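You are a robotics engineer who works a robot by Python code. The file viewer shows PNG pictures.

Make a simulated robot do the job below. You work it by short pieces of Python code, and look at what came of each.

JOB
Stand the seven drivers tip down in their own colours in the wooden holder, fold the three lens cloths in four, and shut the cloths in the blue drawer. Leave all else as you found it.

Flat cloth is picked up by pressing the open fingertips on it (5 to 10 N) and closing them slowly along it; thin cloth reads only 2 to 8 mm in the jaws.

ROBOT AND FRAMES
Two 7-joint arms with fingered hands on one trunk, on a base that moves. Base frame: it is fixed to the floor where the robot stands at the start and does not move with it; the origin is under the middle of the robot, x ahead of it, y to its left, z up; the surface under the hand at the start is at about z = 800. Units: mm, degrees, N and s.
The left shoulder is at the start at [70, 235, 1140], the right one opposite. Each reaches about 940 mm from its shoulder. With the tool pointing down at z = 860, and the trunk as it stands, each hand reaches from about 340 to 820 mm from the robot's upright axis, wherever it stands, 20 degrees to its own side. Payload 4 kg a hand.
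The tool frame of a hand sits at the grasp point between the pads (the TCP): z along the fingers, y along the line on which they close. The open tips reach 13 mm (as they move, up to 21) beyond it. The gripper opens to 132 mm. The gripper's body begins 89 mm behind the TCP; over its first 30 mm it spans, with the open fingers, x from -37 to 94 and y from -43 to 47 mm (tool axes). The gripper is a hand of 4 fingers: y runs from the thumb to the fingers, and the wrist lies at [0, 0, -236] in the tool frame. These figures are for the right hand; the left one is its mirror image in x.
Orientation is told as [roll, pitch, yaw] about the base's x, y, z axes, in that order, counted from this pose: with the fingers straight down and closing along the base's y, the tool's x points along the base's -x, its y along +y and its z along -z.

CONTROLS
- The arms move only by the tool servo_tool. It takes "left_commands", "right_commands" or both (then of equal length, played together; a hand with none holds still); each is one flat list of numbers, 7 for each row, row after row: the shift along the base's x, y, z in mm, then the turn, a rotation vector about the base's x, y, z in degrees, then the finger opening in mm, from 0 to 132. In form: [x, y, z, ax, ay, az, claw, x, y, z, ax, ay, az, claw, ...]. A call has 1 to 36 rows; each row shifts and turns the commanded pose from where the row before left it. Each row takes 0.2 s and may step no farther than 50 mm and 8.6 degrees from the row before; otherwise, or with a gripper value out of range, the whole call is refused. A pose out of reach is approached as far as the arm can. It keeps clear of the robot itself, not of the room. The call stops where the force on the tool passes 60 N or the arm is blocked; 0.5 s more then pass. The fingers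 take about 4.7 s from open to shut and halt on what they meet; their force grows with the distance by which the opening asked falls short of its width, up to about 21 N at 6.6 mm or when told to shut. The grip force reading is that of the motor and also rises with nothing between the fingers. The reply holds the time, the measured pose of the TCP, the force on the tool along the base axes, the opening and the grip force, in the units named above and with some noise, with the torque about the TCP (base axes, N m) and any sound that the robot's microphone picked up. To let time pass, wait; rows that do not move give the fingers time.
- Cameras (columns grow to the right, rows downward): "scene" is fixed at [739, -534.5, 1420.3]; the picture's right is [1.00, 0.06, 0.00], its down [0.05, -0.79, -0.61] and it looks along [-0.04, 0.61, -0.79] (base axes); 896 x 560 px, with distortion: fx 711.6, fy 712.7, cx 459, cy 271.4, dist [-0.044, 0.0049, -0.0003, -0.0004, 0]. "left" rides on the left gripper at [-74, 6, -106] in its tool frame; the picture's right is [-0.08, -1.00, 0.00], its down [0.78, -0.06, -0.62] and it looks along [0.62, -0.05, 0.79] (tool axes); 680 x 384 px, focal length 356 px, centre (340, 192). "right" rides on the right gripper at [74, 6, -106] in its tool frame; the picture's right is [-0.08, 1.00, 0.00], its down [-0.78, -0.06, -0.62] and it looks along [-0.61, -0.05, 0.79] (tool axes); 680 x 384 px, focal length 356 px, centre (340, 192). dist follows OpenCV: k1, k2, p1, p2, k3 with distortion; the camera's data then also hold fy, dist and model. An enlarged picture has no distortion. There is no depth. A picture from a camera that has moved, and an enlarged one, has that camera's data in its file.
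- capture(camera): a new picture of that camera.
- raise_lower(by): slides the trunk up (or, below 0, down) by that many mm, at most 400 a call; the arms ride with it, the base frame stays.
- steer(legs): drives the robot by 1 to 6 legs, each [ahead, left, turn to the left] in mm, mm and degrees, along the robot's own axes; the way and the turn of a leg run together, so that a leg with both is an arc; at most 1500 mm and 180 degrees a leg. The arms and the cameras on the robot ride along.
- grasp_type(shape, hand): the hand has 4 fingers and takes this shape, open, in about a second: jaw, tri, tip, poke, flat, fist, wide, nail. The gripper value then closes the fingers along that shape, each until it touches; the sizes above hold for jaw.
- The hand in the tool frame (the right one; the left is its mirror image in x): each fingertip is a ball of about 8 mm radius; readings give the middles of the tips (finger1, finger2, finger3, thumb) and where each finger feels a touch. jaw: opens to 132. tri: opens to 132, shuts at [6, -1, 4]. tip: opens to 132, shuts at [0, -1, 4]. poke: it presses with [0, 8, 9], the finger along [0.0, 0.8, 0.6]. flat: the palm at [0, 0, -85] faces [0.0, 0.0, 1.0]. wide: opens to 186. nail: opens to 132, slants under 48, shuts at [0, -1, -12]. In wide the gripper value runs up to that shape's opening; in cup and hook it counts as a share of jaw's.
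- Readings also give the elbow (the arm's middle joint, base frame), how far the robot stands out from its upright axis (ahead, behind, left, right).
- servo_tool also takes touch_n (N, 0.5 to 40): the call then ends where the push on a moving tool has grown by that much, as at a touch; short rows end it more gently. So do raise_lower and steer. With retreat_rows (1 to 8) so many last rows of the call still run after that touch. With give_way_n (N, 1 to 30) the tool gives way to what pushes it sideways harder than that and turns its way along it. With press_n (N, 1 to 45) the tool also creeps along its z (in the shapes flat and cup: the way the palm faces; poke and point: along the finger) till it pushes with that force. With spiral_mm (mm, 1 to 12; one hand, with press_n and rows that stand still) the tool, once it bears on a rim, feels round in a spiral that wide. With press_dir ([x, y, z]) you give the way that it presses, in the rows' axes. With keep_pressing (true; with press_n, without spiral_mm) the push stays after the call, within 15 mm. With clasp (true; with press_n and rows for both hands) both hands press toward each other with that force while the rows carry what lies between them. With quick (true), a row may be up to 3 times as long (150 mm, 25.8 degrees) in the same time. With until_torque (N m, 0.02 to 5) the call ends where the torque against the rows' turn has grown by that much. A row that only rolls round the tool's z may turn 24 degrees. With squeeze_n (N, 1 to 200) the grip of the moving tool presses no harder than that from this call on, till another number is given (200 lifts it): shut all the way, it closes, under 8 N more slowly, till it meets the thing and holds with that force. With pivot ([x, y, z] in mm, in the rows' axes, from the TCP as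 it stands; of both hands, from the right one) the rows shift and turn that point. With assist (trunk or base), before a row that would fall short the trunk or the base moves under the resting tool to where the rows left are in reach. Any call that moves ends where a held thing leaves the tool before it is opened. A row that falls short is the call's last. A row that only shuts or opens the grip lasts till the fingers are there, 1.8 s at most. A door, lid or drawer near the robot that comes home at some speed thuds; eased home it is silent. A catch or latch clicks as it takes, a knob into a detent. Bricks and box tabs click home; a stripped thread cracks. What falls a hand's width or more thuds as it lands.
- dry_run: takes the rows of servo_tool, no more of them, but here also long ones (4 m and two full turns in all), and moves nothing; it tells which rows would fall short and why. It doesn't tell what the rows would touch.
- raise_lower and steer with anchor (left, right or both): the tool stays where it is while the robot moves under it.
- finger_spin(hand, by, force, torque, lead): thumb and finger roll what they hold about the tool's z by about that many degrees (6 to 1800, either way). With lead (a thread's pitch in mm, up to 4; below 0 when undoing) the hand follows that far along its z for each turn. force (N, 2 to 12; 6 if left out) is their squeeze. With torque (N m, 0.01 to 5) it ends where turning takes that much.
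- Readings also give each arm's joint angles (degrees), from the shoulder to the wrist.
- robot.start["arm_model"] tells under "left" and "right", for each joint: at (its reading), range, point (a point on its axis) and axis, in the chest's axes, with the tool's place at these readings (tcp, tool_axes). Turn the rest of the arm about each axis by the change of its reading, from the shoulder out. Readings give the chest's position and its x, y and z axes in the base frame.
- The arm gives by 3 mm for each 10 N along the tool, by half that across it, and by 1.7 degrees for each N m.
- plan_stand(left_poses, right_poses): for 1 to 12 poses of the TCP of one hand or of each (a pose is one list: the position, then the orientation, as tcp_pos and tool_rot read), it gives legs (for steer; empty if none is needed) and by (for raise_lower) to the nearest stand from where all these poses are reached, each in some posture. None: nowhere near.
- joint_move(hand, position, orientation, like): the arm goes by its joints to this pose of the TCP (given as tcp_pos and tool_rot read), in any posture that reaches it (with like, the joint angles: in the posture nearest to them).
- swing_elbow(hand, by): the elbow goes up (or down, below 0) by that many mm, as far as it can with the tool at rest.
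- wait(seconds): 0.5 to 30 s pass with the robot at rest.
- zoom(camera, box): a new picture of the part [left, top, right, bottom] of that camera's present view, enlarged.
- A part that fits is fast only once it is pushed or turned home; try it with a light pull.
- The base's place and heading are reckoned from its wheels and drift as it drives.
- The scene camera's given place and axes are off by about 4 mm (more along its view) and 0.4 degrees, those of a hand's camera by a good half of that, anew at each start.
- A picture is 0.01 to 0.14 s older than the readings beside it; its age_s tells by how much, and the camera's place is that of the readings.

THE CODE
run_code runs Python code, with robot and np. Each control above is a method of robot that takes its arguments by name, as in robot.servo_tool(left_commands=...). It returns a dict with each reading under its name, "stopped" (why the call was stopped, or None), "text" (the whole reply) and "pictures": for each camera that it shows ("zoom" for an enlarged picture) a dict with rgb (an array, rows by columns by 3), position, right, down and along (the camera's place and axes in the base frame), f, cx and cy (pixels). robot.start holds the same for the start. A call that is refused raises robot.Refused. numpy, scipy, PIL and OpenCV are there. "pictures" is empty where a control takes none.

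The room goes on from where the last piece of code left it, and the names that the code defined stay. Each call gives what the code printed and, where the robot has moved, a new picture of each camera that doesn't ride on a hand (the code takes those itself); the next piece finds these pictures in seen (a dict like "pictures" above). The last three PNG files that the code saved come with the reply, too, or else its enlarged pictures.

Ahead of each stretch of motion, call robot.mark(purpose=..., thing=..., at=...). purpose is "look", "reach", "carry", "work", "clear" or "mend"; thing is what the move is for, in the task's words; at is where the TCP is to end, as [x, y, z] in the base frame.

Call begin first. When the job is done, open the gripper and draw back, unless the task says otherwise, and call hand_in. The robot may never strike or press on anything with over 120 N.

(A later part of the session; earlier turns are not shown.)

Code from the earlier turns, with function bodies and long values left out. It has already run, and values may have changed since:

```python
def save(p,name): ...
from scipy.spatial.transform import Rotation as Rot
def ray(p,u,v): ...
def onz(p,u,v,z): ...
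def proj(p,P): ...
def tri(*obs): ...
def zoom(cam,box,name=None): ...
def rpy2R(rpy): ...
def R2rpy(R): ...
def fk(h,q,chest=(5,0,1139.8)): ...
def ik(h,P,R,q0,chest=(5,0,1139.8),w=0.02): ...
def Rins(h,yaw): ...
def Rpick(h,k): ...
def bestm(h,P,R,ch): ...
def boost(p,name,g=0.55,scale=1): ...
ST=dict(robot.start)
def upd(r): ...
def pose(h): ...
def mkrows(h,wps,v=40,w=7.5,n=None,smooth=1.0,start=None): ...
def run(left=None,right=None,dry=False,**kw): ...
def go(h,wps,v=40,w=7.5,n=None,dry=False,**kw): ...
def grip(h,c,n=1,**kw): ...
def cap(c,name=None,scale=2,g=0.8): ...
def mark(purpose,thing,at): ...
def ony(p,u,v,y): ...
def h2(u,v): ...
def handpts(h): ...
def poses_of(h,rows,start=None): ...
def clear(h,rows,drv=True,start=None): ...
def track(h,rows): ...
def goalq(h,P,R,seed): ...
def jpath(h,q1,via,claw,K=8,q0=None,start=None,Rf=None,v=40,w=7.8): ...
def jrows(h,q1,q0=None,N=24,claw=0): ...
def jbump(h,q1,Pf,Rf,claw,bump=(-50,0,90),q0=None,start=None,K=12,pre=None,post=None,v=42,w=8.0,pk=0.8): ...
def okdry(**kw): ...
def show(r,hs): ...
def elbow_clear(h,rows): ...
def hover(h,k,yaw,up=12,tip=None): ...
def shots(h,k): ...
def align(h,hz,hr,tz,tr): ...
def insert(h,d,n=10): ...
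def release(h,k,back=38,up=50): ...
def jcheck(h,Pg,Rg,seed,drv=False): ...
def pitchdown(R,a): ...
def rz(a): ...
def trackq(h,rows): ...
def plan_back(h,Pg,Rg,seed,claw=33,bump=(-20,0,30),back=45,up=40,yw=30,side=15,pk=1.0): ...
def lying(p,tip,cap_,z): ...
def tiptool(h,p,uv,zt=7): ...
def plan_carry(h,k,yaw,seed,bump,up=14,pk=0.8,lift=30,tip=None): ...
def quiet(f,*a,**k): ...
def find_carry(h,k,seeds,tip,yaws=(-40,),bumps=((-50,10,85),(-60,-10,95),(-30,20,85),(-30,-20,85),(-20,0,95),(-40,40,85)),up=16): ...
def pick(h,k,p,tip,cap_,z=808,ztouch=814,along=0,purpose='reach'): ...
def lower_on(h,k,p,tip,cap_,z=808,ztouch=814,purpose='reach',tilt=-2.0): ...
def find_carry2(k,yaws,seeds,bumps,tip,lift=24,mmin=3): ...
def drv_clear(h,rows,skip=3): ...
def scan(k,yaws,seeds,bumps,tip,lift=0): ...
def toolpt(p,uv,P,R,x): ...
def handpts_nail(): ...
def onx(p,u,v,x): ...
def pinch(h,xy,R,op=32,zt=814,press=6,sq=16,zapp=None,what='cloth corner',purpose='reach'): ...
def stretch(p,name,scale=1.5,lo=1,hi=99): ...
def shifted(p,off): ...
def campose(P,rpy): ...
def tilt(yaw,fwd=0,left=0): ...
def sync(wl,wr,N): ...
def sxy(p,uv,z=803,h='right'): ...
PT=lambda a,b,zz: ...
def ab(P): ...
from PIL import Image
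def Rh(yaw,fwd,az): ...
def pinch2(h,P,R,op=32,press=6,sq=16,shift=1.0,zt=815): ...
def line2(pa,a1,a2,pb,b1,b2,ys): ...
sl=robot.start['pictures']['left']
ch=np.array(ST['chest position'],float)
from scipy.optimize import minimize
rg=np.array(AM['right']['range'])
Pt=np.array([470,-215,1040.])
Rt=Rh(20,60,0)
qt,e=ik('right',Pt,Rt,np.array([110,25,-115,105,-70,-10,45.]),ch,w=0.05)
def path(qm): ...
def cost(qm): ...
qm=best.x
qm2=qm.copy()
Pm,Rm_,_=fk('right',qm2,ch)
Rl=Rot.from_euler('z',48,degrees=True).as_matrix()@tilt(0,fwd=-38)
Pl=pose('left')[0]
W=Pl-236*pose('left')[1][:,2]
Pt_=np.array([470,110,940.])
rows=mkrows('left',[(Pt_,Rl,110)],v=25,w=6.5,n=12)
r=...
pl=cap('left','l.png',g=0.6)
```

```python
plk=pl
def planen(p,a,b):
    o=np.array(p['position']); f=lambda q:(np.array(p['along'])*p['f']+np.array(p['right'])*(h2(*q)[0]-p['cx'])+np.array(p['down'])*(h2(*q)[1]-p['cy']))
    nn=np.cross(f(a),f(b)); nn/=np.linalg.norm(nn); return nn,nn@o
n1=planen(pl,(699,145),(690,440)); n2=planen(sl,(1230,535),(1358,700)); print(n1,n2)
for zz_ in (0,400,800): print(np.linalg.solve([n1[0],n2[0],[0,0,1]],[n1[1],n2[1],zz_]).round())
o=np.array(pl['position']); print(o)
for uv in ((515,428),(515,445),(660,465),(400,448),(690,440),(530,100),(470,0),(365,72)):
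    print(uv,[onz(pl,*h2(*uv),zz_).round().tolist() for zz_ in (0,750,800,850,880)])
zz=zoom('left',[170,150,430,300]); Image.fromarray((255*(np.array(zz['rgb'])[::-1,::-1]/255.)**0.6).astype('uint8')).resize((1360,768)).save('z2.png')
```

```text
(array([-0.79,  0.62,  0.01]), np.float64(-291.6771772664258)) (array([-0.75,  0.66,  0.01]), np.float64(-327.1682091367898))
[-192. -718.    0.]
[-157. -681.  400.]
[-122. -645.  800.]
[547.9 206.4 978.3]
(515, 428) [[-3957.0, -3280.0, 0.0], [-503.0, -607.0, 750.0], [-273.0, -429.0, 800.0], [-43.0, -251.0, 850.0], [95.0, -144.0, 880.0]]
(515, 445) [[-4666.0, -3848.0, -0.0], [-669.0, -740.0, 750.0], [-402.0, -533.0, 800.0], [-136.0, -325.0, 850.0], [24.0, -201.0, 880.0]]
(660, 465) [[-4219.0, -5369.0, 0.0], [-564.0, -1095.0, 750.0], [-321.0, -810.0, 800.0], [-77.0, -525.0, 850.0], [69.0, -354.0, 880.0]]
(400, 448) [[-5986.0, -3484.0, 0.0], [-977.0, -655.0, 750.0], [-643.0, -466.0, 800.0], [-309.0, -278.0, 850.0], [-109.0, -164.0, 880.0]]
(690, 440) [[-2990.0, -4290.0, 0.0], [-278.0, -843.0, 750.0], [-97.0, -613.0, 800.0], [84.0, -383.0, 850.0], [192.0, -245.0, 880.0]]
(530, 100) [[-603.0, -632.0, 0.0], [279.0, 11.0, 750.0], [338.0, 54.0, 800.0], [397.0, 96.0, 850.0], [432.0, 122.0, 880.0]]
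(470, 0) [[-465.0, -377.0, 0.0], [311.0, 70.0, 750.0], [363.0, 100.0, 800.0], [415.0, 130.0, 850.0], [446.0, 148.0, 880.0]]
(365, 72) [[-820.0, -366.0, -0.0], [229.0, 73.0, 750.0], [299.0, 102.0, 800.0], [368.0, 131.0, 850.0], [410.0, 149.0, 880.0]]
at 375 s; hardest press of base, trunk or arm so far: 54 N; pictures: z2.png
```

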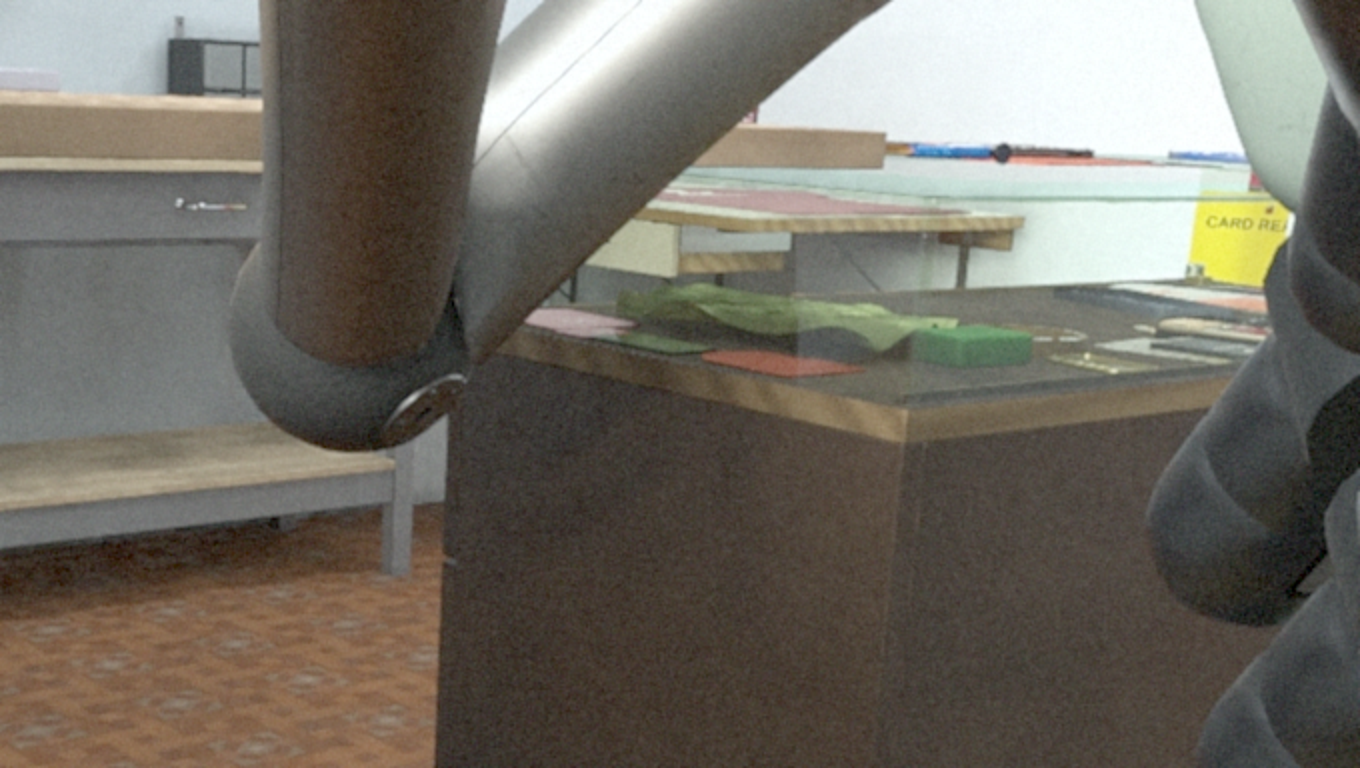

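```python
for uv in ((520,535),(520,547),(800,533),(800,561),(1000,535),(1000,568),(1340,537),(1340,594)):
    print(uv,[ony(pl,*h2(*uv),y_).round().tolist() for y_ in (-370,-410,-450)])
ch=np.array(ST['chest position'],float); q0=np.array(ST['right_joint angles'],float)
ql=np.array(ST['left_joint angles'],float); pL,_,ptsL=fk('left',ql,ch)
segL=np.array([a*(1-t)+b*t for a,b in ((ptsL[3],ptsL[5]),(ptsL[5],pL)) for t in np.linspace(0,1,6)])
def flap_d(X): return np.linalg.norm(np.maximum(0,[X[1]+395,X[2]-985,945-X[2]]))
def clr(f):
    p,R_,pts=f; e=pts[3]; m=flap_d(e)-76
    for t in (0.25,0.5): m=min(m,flap_d(e*(1-t)+pts[5]*t)-58,flap_d(e*(1-t)+pts[1]*t)-58)
    return m
print('now',clr(fk('right',q0,ch)))
def pathN(qs,n=7): return [fk('right',a*(1-t)+b*t,ch) for a,b in zip(qs[:-1],qs[1:]) for t in np.linspace(0,1,n)[1:]]
def cost(x):
    qs=[q0,x[:7],x[7:],qt]; P=pathN(qs); ps=np.array([p[0] for p in P]); ws=np.array([p[2][5] for p in P])
    c=np.linalg.norm(np.diff(ps,axis=0),axis=1).sum()+1.0*sum(np.abs(b-a).sum() for a,b in zip(qs[:-1],qs[1:]))
    cl=np.array([clr(p) for p in P]); need=np.minimum(45,np.arange(1,len(P)+1)*12-10)
    c+=12*np.maximum(0,need-cl).sum()
    dl=np.linalg.norm(np.vstack([ps,ws])[:,None]-segL[None],axis=2).min(1); c+=6*np.maximum(0,220-dl).sum()
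    c+=5*np.maximum(0,1020-ps[:,2]).sum()+5*np.maximum(0,ps[:,0]-780).sum()
    return c
bd=list(zip(rg[:,0]+10,np.minimum(rg[:,1]-10,[160,137,137,134,74,100,160])))*2
import time; t0=time.time()
s=minimize(cost,np.r_[[55,0,-30,90,10,-50,-70],[100,15,-80,85,-40,-40,10]].astype(float),bounds=bd,method='L-BFGS-B',options={'maxiter':25,'eps':0.3})
print(s.fun,s.x.round(),time.time()-t0)
for p in pathN([q0,s.x[:7],s.x[7:],qt]): print(p[0].round(),p[2][3].round(),p[2][5].round(),round(clr(p)))
```

```text
(520, 535) [[-165.0, -370.0, 953.0], [-215.0, -410.0, 951.0], [-264.0, -450.0, 950.0]]
(520, 547) [[-163.0, -370.0, 967.0], [-212.0, -410.0, 967.0], [-262.0, -450.0, 966.0]]
(800, 533) [[225.0, -370.0, 947.0], [202.0, -410.0, 944.0], [180.0, -450.0, 942.0]]
(800, 561) [[225.0, -370.0, 971.0], [202.0, -410.0, 971.0], [180.0, -450.0, 970.0]]
(1000, 535) [[395.0, -370.0, 946.0], [384.0, -410.0, 944.0], [373.0, -450.0, 942.0]]
(1000, 568) [[393.0, -370.0, 970.0], [382.0, -410.0, 970.0], [372.0, -450.0, 969.0]]
(1340, 537) [[584.0, -370.0, 945.0], [587.0, -410.0, 943.0], [589.0, -450.0, 941.0]]
(1340, 594) [[580.0, -370.0, 978.0], [582.0, -410.0, 978.0], [584.0, -450.0, 978.0]]
now -20.441518018384393
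1514.8187012871058 [ 47.  -8. -22.  89.  18. -55. -70.  90.  32. -67.  89. -40. -44.  10.] 2.5158214569091797
[ 548. -141. 1110.] [ 147. -356.  885.] [ 314. -159. 1132.] -5
[ 585. -132. 1116.] [ 167. -320.  885.] [ 350. -147. 1138.] 20
[ 619. -116. 1120.] [ 184. -282.  890.] [ 384. -132. 1144.] 50
[ 649.  -93. 1122.] [ 198. -244.  898.] [ 415. -112. 1149.] 82
[ 675.  -62. 1123.] [ 209. -205.  911.] [ 442.  -87. 1154.] 117
[ 695.  -21. 1122.] [ 216. -167.  926.] [ 464.  -55. 1158.] 145
[ 687.   14. 1188.] [ 243. -204.  958.] [ 457.  -39. 1195.] 115
[ 676.   41. 1224.] [ 263. -240.  995.] [ 451.  -29. 1218.] 79
[ 670.   52. 1234.] [ 275. -277. 1034.] [ 448.  -31. 1230.] 52
[ 671.   37. 1227.] [ 277. -314. 1075.] [ 451.  -47. 1235.] 45
[ 680.   -5. 1210.] [ 271. -350. 1116.] [ 456.  -77. 1238.] 62
[ 688.  -75. 1193.] [ 256. -385. 1153.] [ 462. -122. 1241.] 92
[ 653.  -73. 1182.] [ 244. -404. 1178.] [ 429. -123. 1237.] 117
[ 619.  -83. 1160.] [ 228. -423. 1201.] [ 397. -131. 1226.] 140
[ 585. -105. 1132.] [ 209. -441. 1220.] [ 366. -147. 1210.] 146
[ 550. -137. 1101.] [ 188. -458. 1236.] [ 334. -167. 1192.] 151
[ 512. -175. 1069.] [ 165. -475. 1248.] [ 301. -191. 1174.] 155
[ 470. -215. 1038.] [ 141. -491. 1256.] [ 266. -216. 1157.] 157
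at 375 s; hardest press of base, trunk or arm so far: 54 N; pictures: none, as the robot has not moved
```

```python
mark('mend','right elbow',list(Pt))
for q_ in (s.x[:7],s.x[7:],qt):
    Pm,Rm_,_=fk('right',q_,ch)
    r=upd(robot.joint_move(hand='right',position=[float(v) for v in Pm],orientation=[float(v) for v in R2rpy(Rm_)],like=[float(v) for v in q_])); print(r['stopped'],r['right_joint angles'],r['right_elbow'],'leant' in r['text'])
    if r['stopped'] or np.abs(np.array(r['right_joint angles'])-q_).max()>15: break
def elbow_clear(h,rows):
    q=np.array(ST[h+'_joint angles'],float); ch=np.array(ST['chest position'],float); m=1e9; wl=1e9
    for P,R in poses_of(h,rows):
        q,e=ik(h,P,R,q,ch,w=0.2); f=fk(h,q,ch); m=min(m,clr(f)); wl=min(wl,615-f[2][3][1]-72)
    print('elbow: flap',round(m),'left wall',round(wl),'q end',q.round(0),f[2][3].round(0)); return min(m,wl)
```

```text
None [46.7, -7.4, -22.0, 90.4, 18.8, -56.3, -70.3] [216.0, -168.9, 924.9] False
None [100.0, 34.1, -80.2, 90.9, -38.6, -41.0, 20.1] [246.9, -394.0, 1195.9] False
None [121.3, 54.9, -106.2, 135.7, -72.4, -39.8, 57.0] [145.1, -493.2, 1248.1] False
at 383 s; hardest press of base, trunk or arm so far: 54 N; pictures: scene
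```

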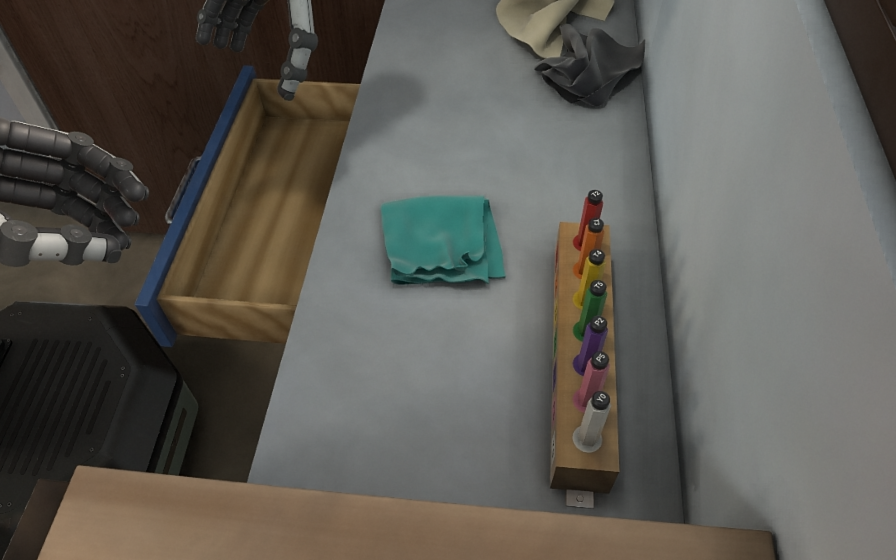

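```python
Zteal=zoom('scene',[375,185,515,295]); boost(Zteal,'z1.png',0.7,1.4)
Zgrey=zoom('scene',[520,15,660,115]); boost(Zgrey,'z2.png',0.5,1.5)
Zbe=zoom('scene',[480,0,640,70]); boost(Zbe,'z3.png',0.8,1.4)
```

```text
at 383 s; hardest press of base, trunk or arm so far: 54 N; pictures: z1.png, z2.png, z3.png
```

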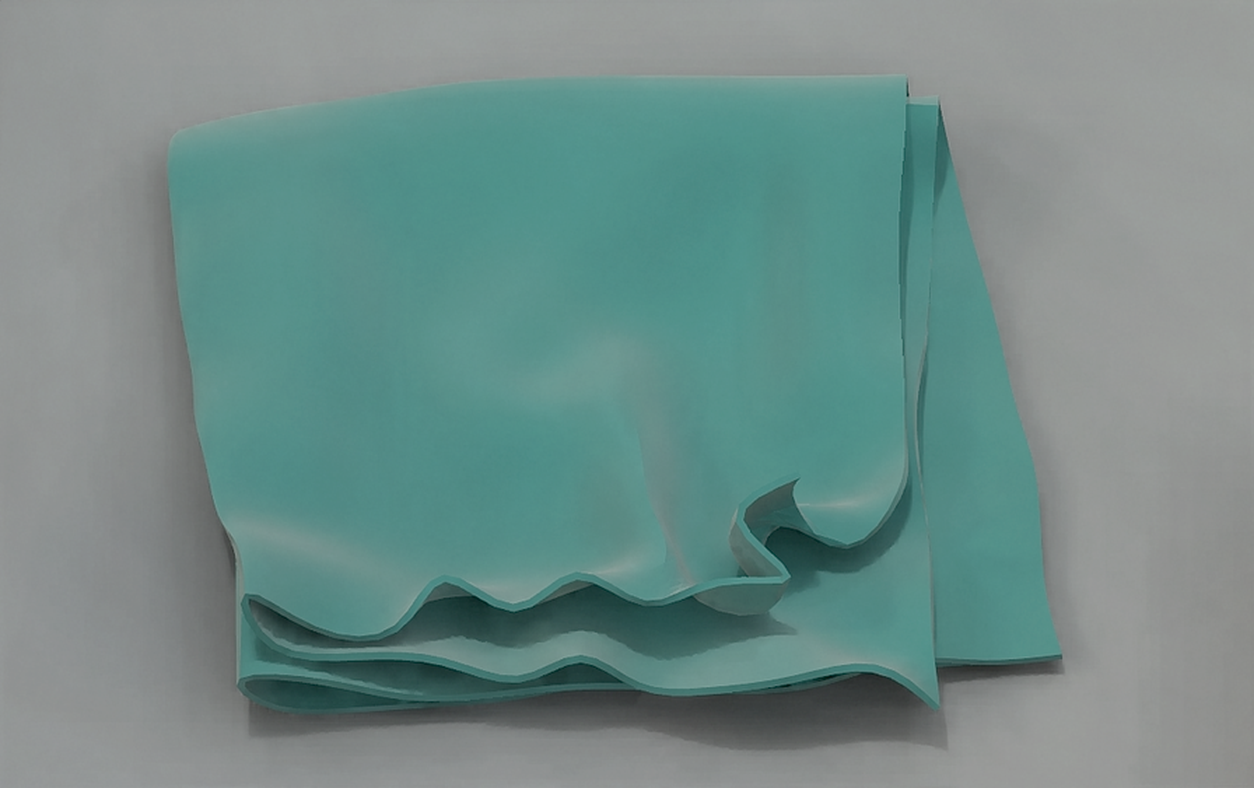

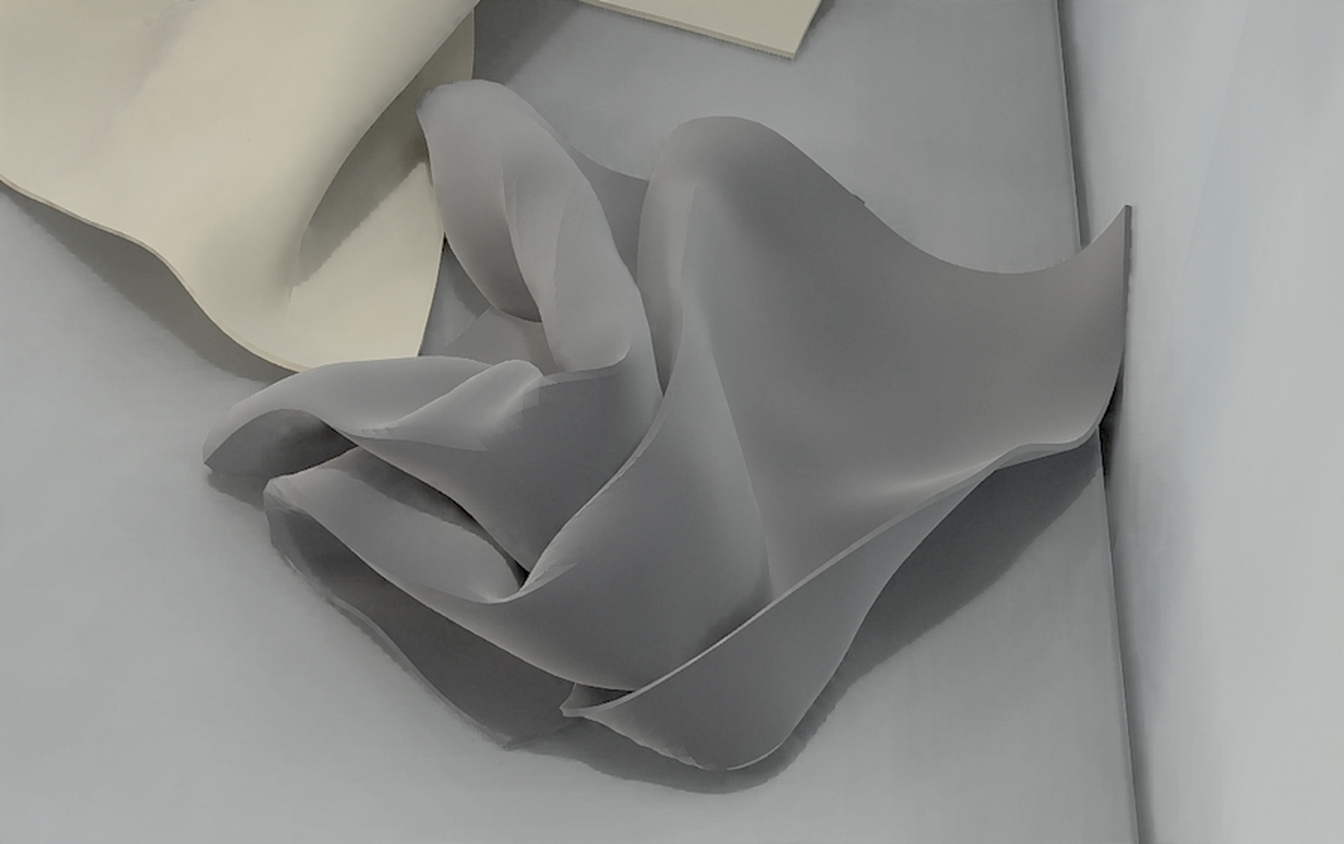

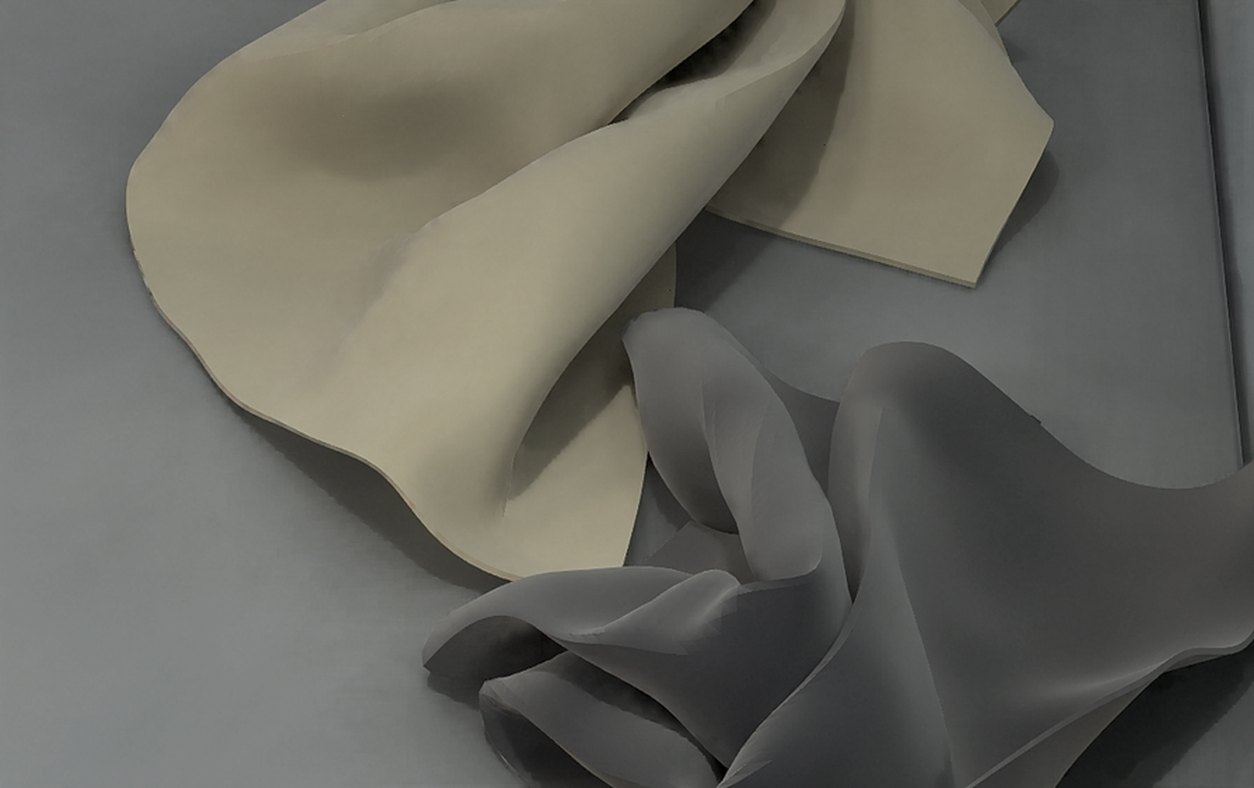

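```python
for nm,uv,zz_ in (('B',(797,478),826),('A',(938,708),808),('C',(1062,657),803),('spine far',(906,76),815),('spine mid',(540,78),816),('spine near',(172,135),812),('fold end',(240,683),808),('Bfar',(905,470),812)):
    print(nm,sxy(Zteal,(uv[0]/1.4,uv[1]/1.4),zz_,'left').round())
mark('reach','teal cloth',[665,60,880])
r=upd(robot.steer(legs=[[200,0,-0.5]])); print(r['stopped'],r['robot x, y, heading'],pose('right')[0],pose('left')[0],'leant' in r['text'])
```

```text
B [710. -55. 826.]
A [733. -83. 808.]
C [751. -69. 803.]
spine far [723.  40. 815.]
spine mid [663.  35. 816.]
spine near [604.  22. 812.]
fold end [628. -85. 808.]
Bfar [726. -41. 812.]
None [71.5, 8.0, -0.2] [ 664.9 -222.7 1037.7] [667.3 102.5 939.2] False
at 385 s; hardest press of base, trunk or arm so far: 54 N; pictures: scene
```

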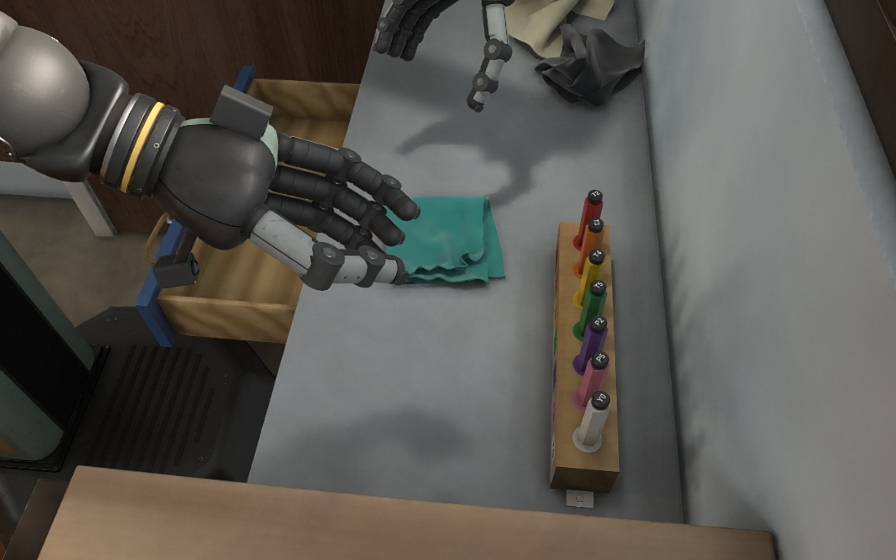

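```python
R8=rpy2R([0,0,8])
mark('reach','teal cloth',[663,28,818])
rows=mkrows('left',[([663,32,862],R8,36)],v=20,w=6.5,n=14)
if okdry(left=rows): r=run(left=rows)
pl=cap('left','l.png')
# reach test for laying it into the drawer
for y_ in (-55,-30):
    okdry(left=mkrows('left',[([640,20,930],R8,0),([470,y_,900],rpy2R([0,0,-1]),0),([465,y_,810],rpy2R([0,0,-1]),0),([465,30,720],rpy2R([0,0,-1]),0)]))
```

```text
every row is in reach
left fingertips at the last pose, as now bent (base frame): [[675.0, 99.0, 857.0], [652.0, 96.0, 857.0], [630.0, 91.0, 857.0], [670.0, -30.0, 860.0]]
t 388.0 stopped: None
  left [661.6, 31.9, 862.8] [-0.2, 0.0, 8.0] F [0.0, 0.5, 0.2] op 38.5 g 8.7 q [116, 4, -127, 80, -60, 31, -95] el [465, 237, 1273]
every row is in reach
left fingertips at the last pose, as now bent (base frame): [[488.0, 59.0, 715.0], [465.0, 58.0, 715.0], [442.0, 59.0, 715.0], [464.0, 4.0, 717.0]]
every row is in reach
left fingertips at the last pose, as now bent (base frame): [[488.0, 59.0, 715.0], [465.0, 58.0, 715.0], [442.0, 59.0, 715.0], [464.0, 4.0, 717.0]]
at 388 s; hardest press of base, trunk or arm so far: 54 N; pictures: scene, l.png
```

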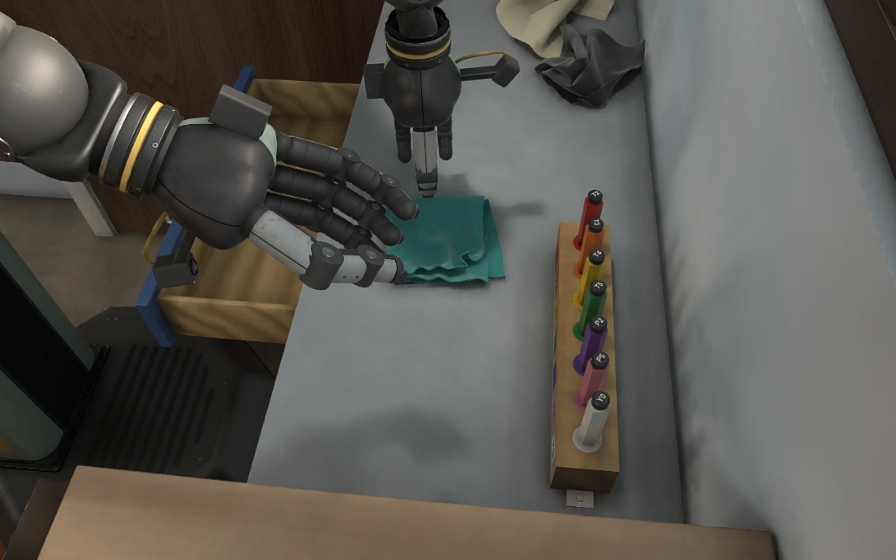

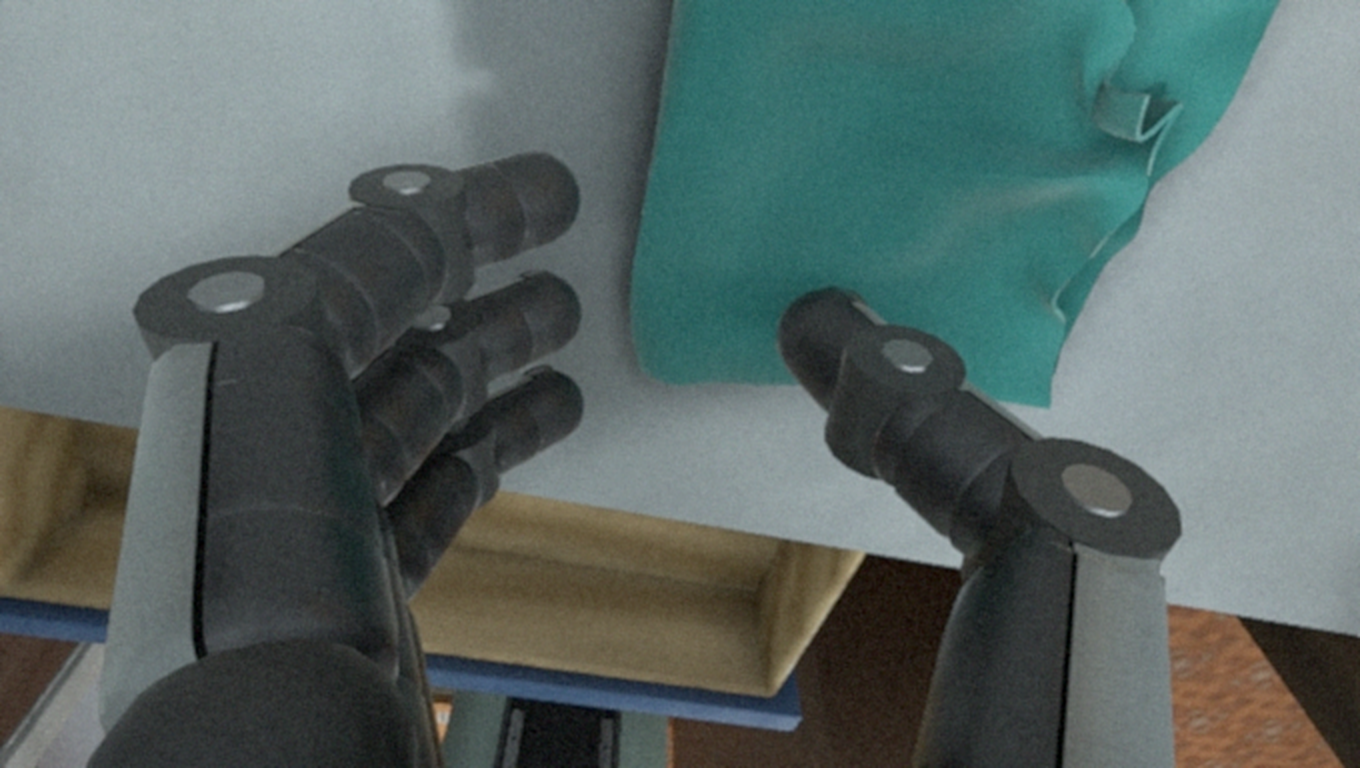

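```python
for uv,zz_ in (((673,0),809),((645,200),809),((632,300),809),((680,383),810),((1050,407),808),((1278,0),806)): print(onz(pl,*h2(*uv),zz_).round(1))
print('table edge',onz(pl,*h2(500,492),801).round(),onz(pl,*h2(1100,585),801).round(),'drawer rim FR',onz(pl,*h2(772,692),763).round(),'floor FR',onz(pl,*h2(762,588),693).round(),'floor FL',onz(pl,*h2(90,497),693).round())
Es=onz(pl,*h2(655,130),809); print(Es)
u8=np.array([-np.sin(np.radians(6)),np.cos(np.radians(6)),0]); R6=rpy2R([0,0,6])
Pp=np.array([660,np.interp(660,[onz(pl,*h2(645,200),809)[0],onz(pl,*h2(673,0),809)[0]],[onz(pl,*h2(645,200),809)[1],onz(pl,*h2(673,0),809)[1]]),0])-7*u8; print(Pp)
r=pinch2('left',Pp,R6,op=32,press=5,sq=16,zt=819)
z=zoom('scene',[375,150,515,295],'z1.png')
pl=cap('left','l.png')
```

```text
[706.8  44.1 809. ]
[664.1  41.7 809. ]
[636.3  39.9 809. ]
[612.9  22.  810. ]
[626.  -86.7 808. ]
[732.9 -76.8 806. ]
table edge [547.  70. 801.] [ 544. -159.  801.] drawer rim FR [376. -83. 763.] floor FR [374. -84. 693.] floor FL [374. 307. 693.]
[680.71  42.58 809.  ]
[660.73  34.74   0.  ]
t 389.8 stopped: None
  left [660.3, 35.9, 826.5] [0.2, -0.3, 5.9] F [0.3, 0.6, 0.3] op 32.2 g 0.0 q [112, 3, -128, 80, -57, 28, -96] el [472, 237, 1254]
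t 392.4 stopped: None
  left [662.2, 22.4, 814.6] [0.2, -0.3, 5.9] F [0.0, 0.4, 4.2] op 10.1 g 16.0 q [111, 1, -128, 78, -57, 27, -96] el [475, 223, 1244]
[[-23.1, 7.4, 1.8], [0.1, 12.9, 3.7], [22.7, 7.4, 3.2], [-0.4, -5.0, -1.4]]
at 393 s; hardest press of base, trunk or arm so far: 54 N; pictures: scene, z1.png, l.png
```

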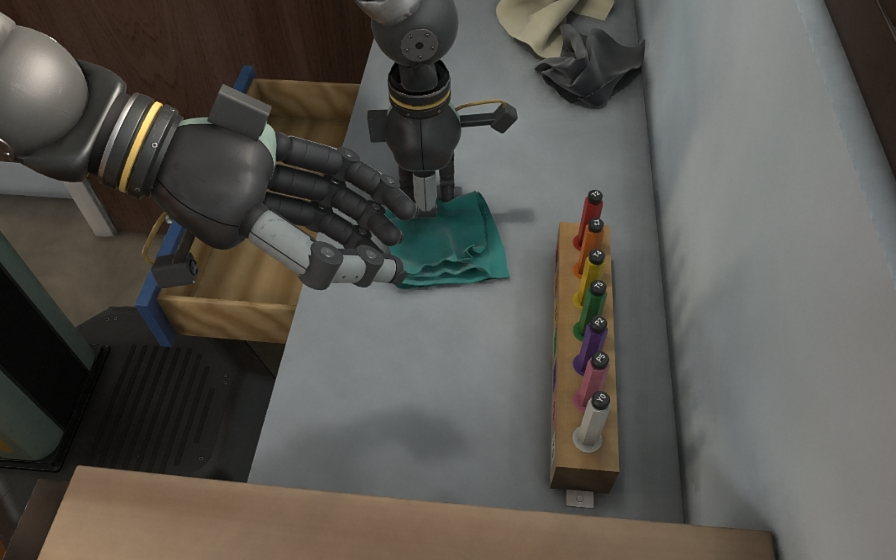

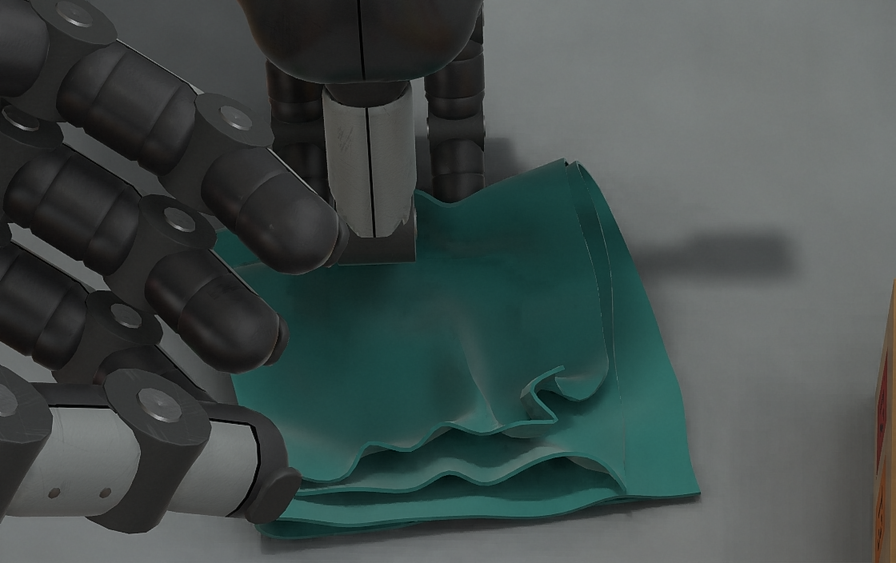

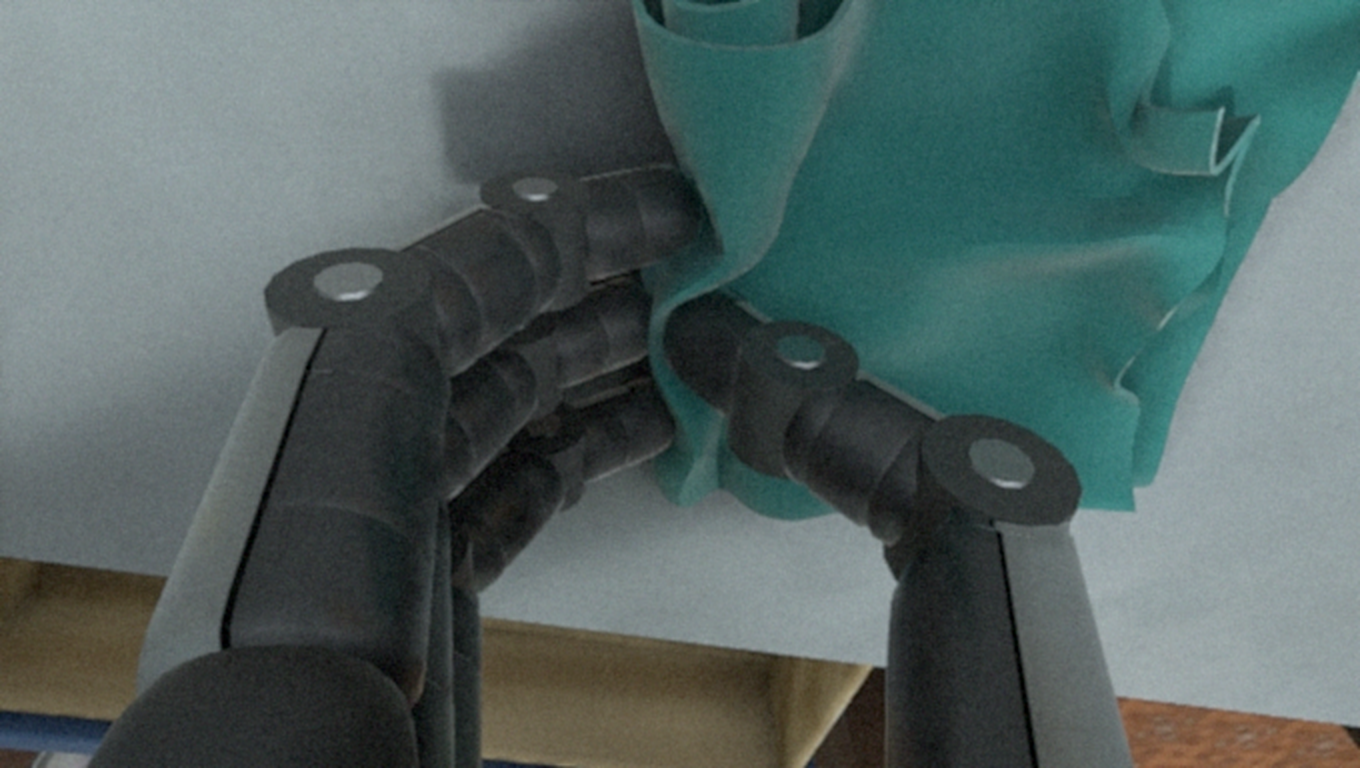

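```python
Rl=tilt(0,0,-22)
mark('carry','teal cloth',[447,38,720])
rows=mkrows('left',[([660,18,850],tilt(5,0,-6),0),([640,0,900],tilt(4,0,-14),0),([585,-15,925],tilt(2,0,-20),0),([480,-25,915],Rl,0),([450,-25,860],Rl,0),([447,-25,825],Rl,0)],v=22)
if okdry(left=rows): r=run(left=rows)
pl=cap('left','l.png'); pr=cap('right','r.png')
```

```text
every row is in reach
left fingertips at the last pose, as now bent (base frame): [[470.0, -20.0, 818.0], [447.0, -15.0, 815.0], [424.0, -19.0, 818.0], [447.0, -29.0, 825.0]]
t 396.8 stopped: None
  left [446.3, -24.8, 823.8] [-22.2, 0.4, 0.0] F [0.2, 0.4, -0.1] op 0.5 g 16.0 q [108, 23, -116, 128, -44, -1, -78] el [461, 352, 1231]
at 397 s; hardest press of base, trunk or arm so far: 54 N; pictures: scene, l.png, r.png
```

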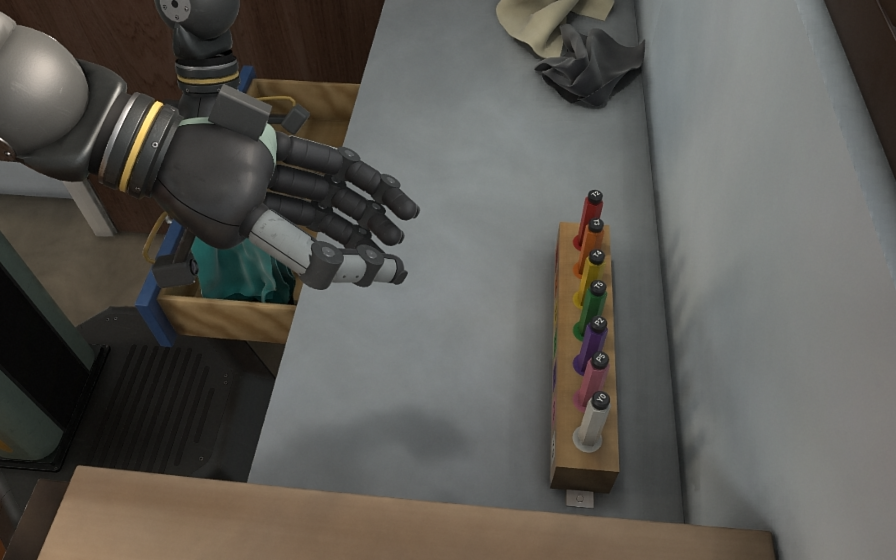

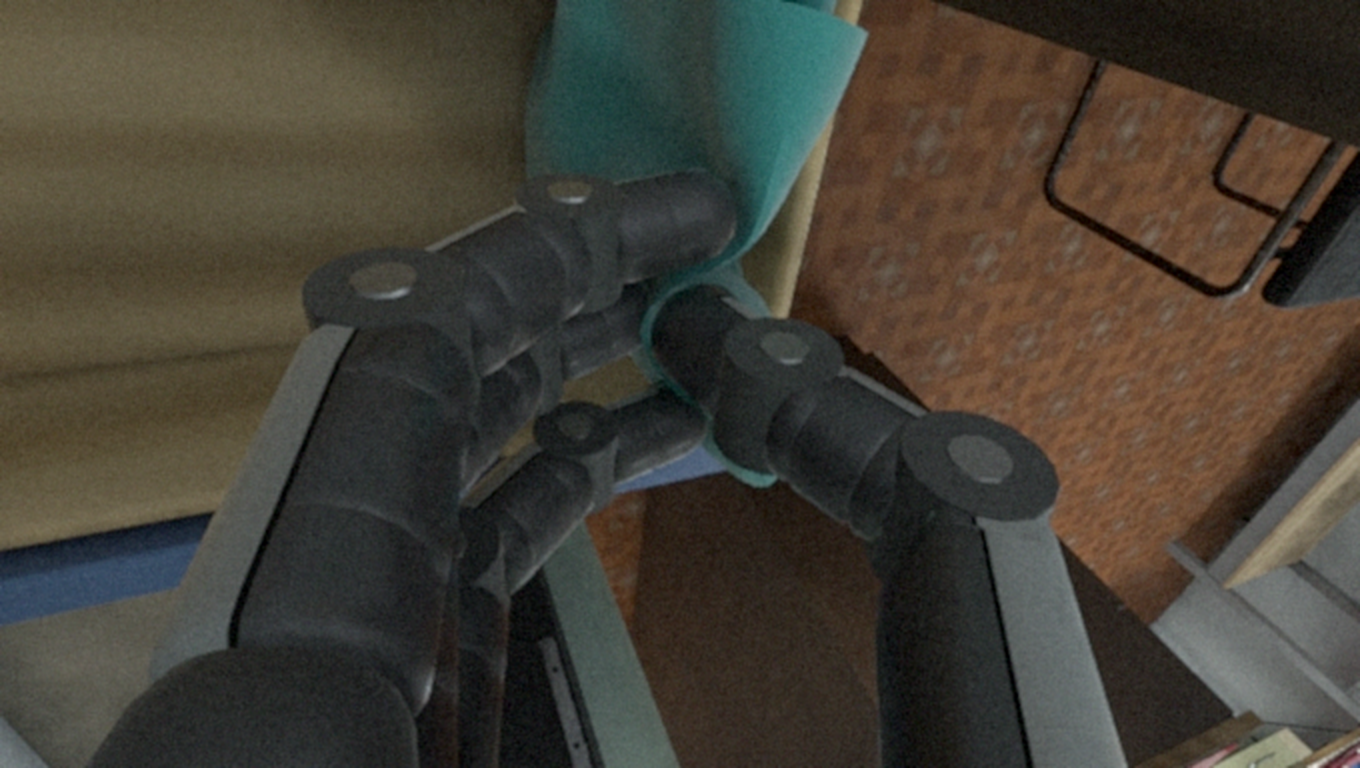

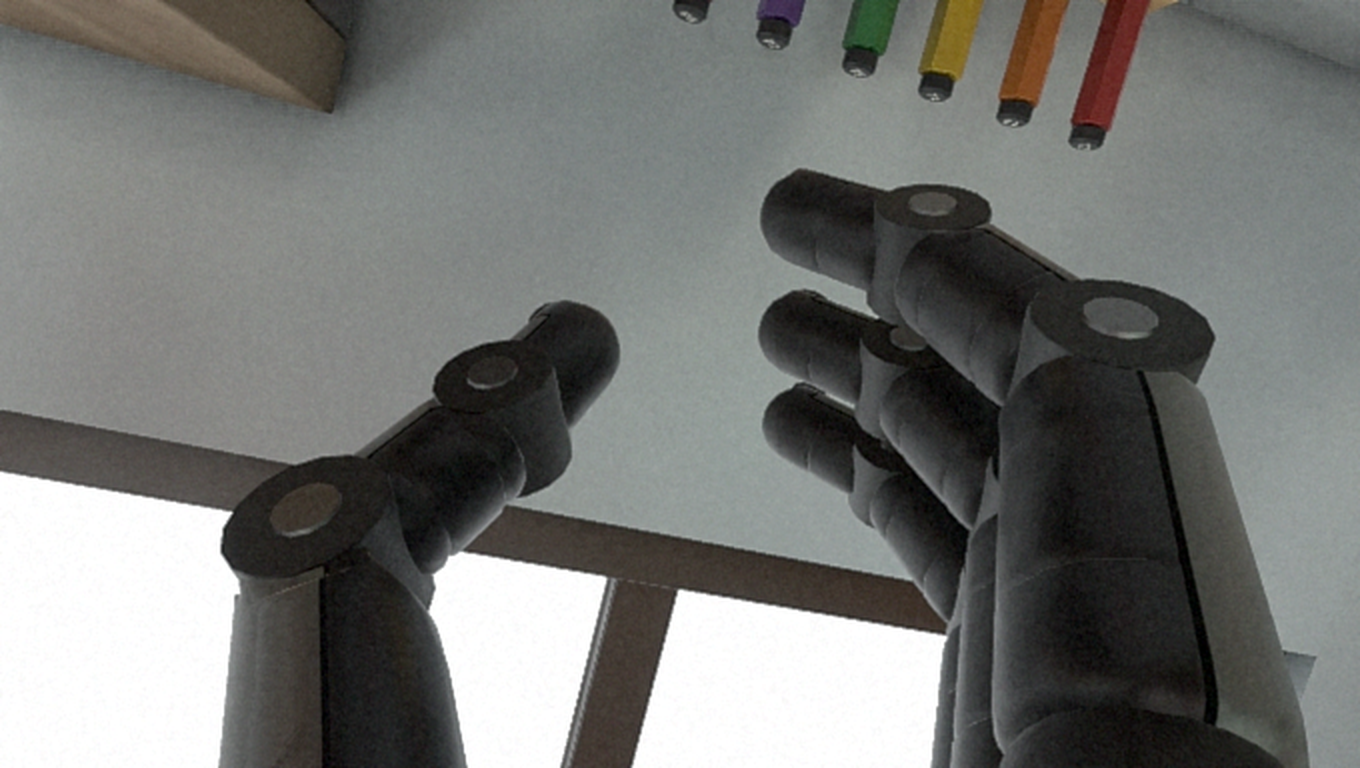

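```python
print(onz(pl,*h2(527,130),718).round(),onz(pl,*h2(557,0),718).round())
rows=mkrows('left',[([447,-40,800],Rl,0),([447,-18,786],Rl,0),([447,12,770],tilt(0,0,-24),0),([447,34,748],tilt(0,0,-26),0)],v=12)
if okdry(left=rows): r=run(left=rows)
pl=cap('left','l.png'); z=zoom('scene',[150,200,330,340],'z1.png')
```

```text
[449. -20. 718.] [482. -29. 718.]
every row is in reach
left fingertips at the last pose, as now bent (base frame): [[470.0, 34.0, 746.0], [447.0, 43.0, 737.0], [424.0, 34.0, 744.0], [447.0, 31.0, 748.0]]
t 400.2 stopped: None
  left [447.4, 34.6, 747.8] [-25.8, 0.1, -0.1] F [-0.3, 0.1, 0.1] op 0.3 g 16.2 q [99, 35, -126, 127, -35, -9, -97] el [443, 417, 1171]
at 400 s; hardest press of base, trunk or arm so far: 54 N; pictures: scene, l.png, z1.png
```

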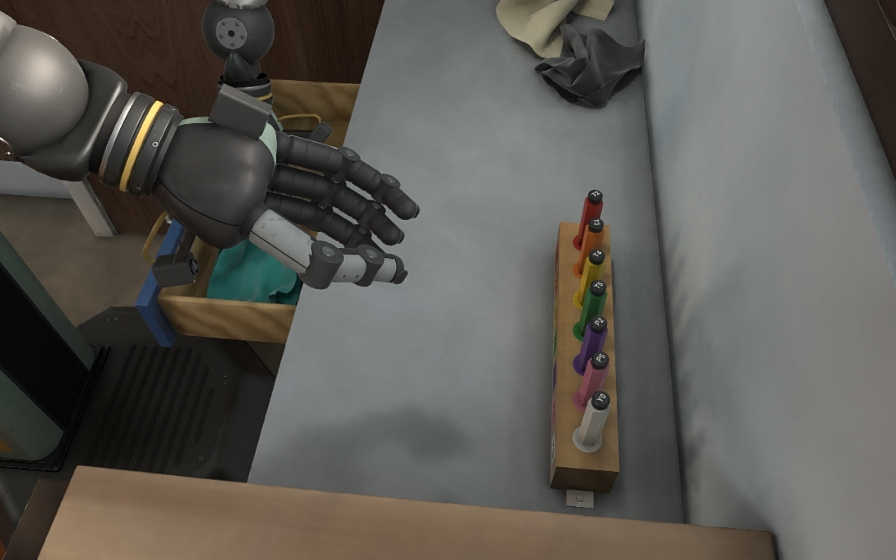

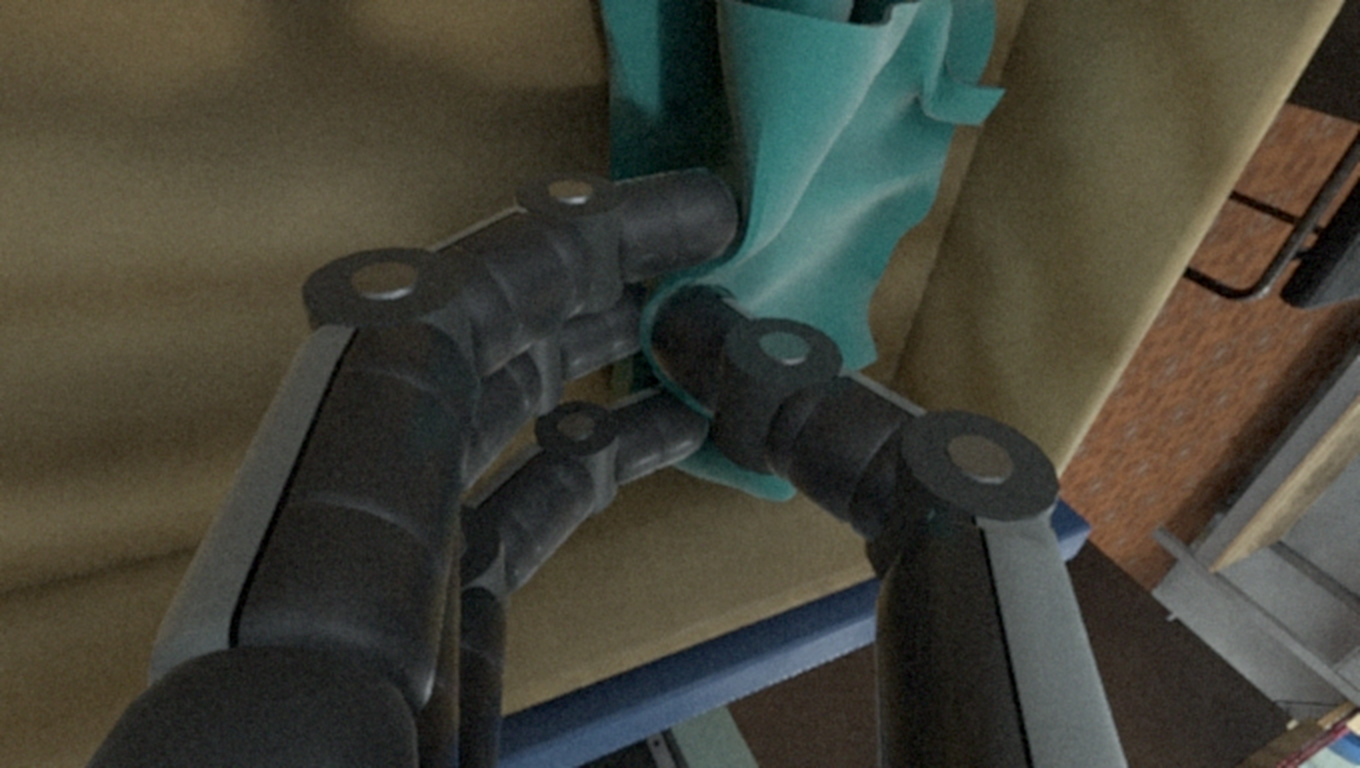

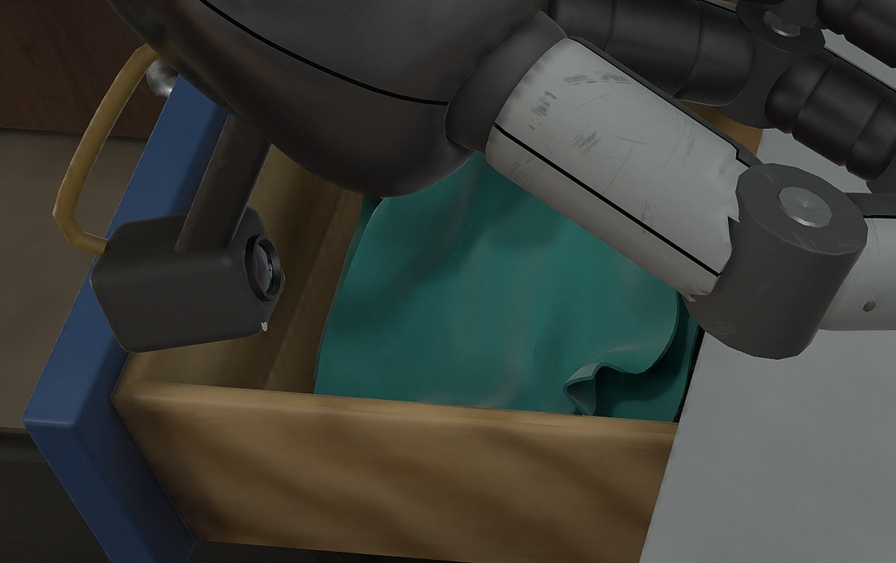

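```python
zz=zoom('left',[260,0,520,150]); boost(zz,'z2.png',0.55,2)
for uv in ((600,0),(610,100),(612,175),(660,100),(995,30),(900,240),(875,362)): print(uv,onz(pl,*h2(*uv),696).round())
```

```text
(600, 0) [494.  32. 696.]
(610, 100) [475.  30. 696.]
(612, 175) [458.  29. 696.]
(660, 100) [474.  18. 696.]
(995, 30) [486. -76. 696.]
(900, 240) [428. -65. 696.]
(875, 362) [381. -70. 696.]
at 400 s; hardest press of base, trunk or arm so far: 54 N; pictures: z2.png
```

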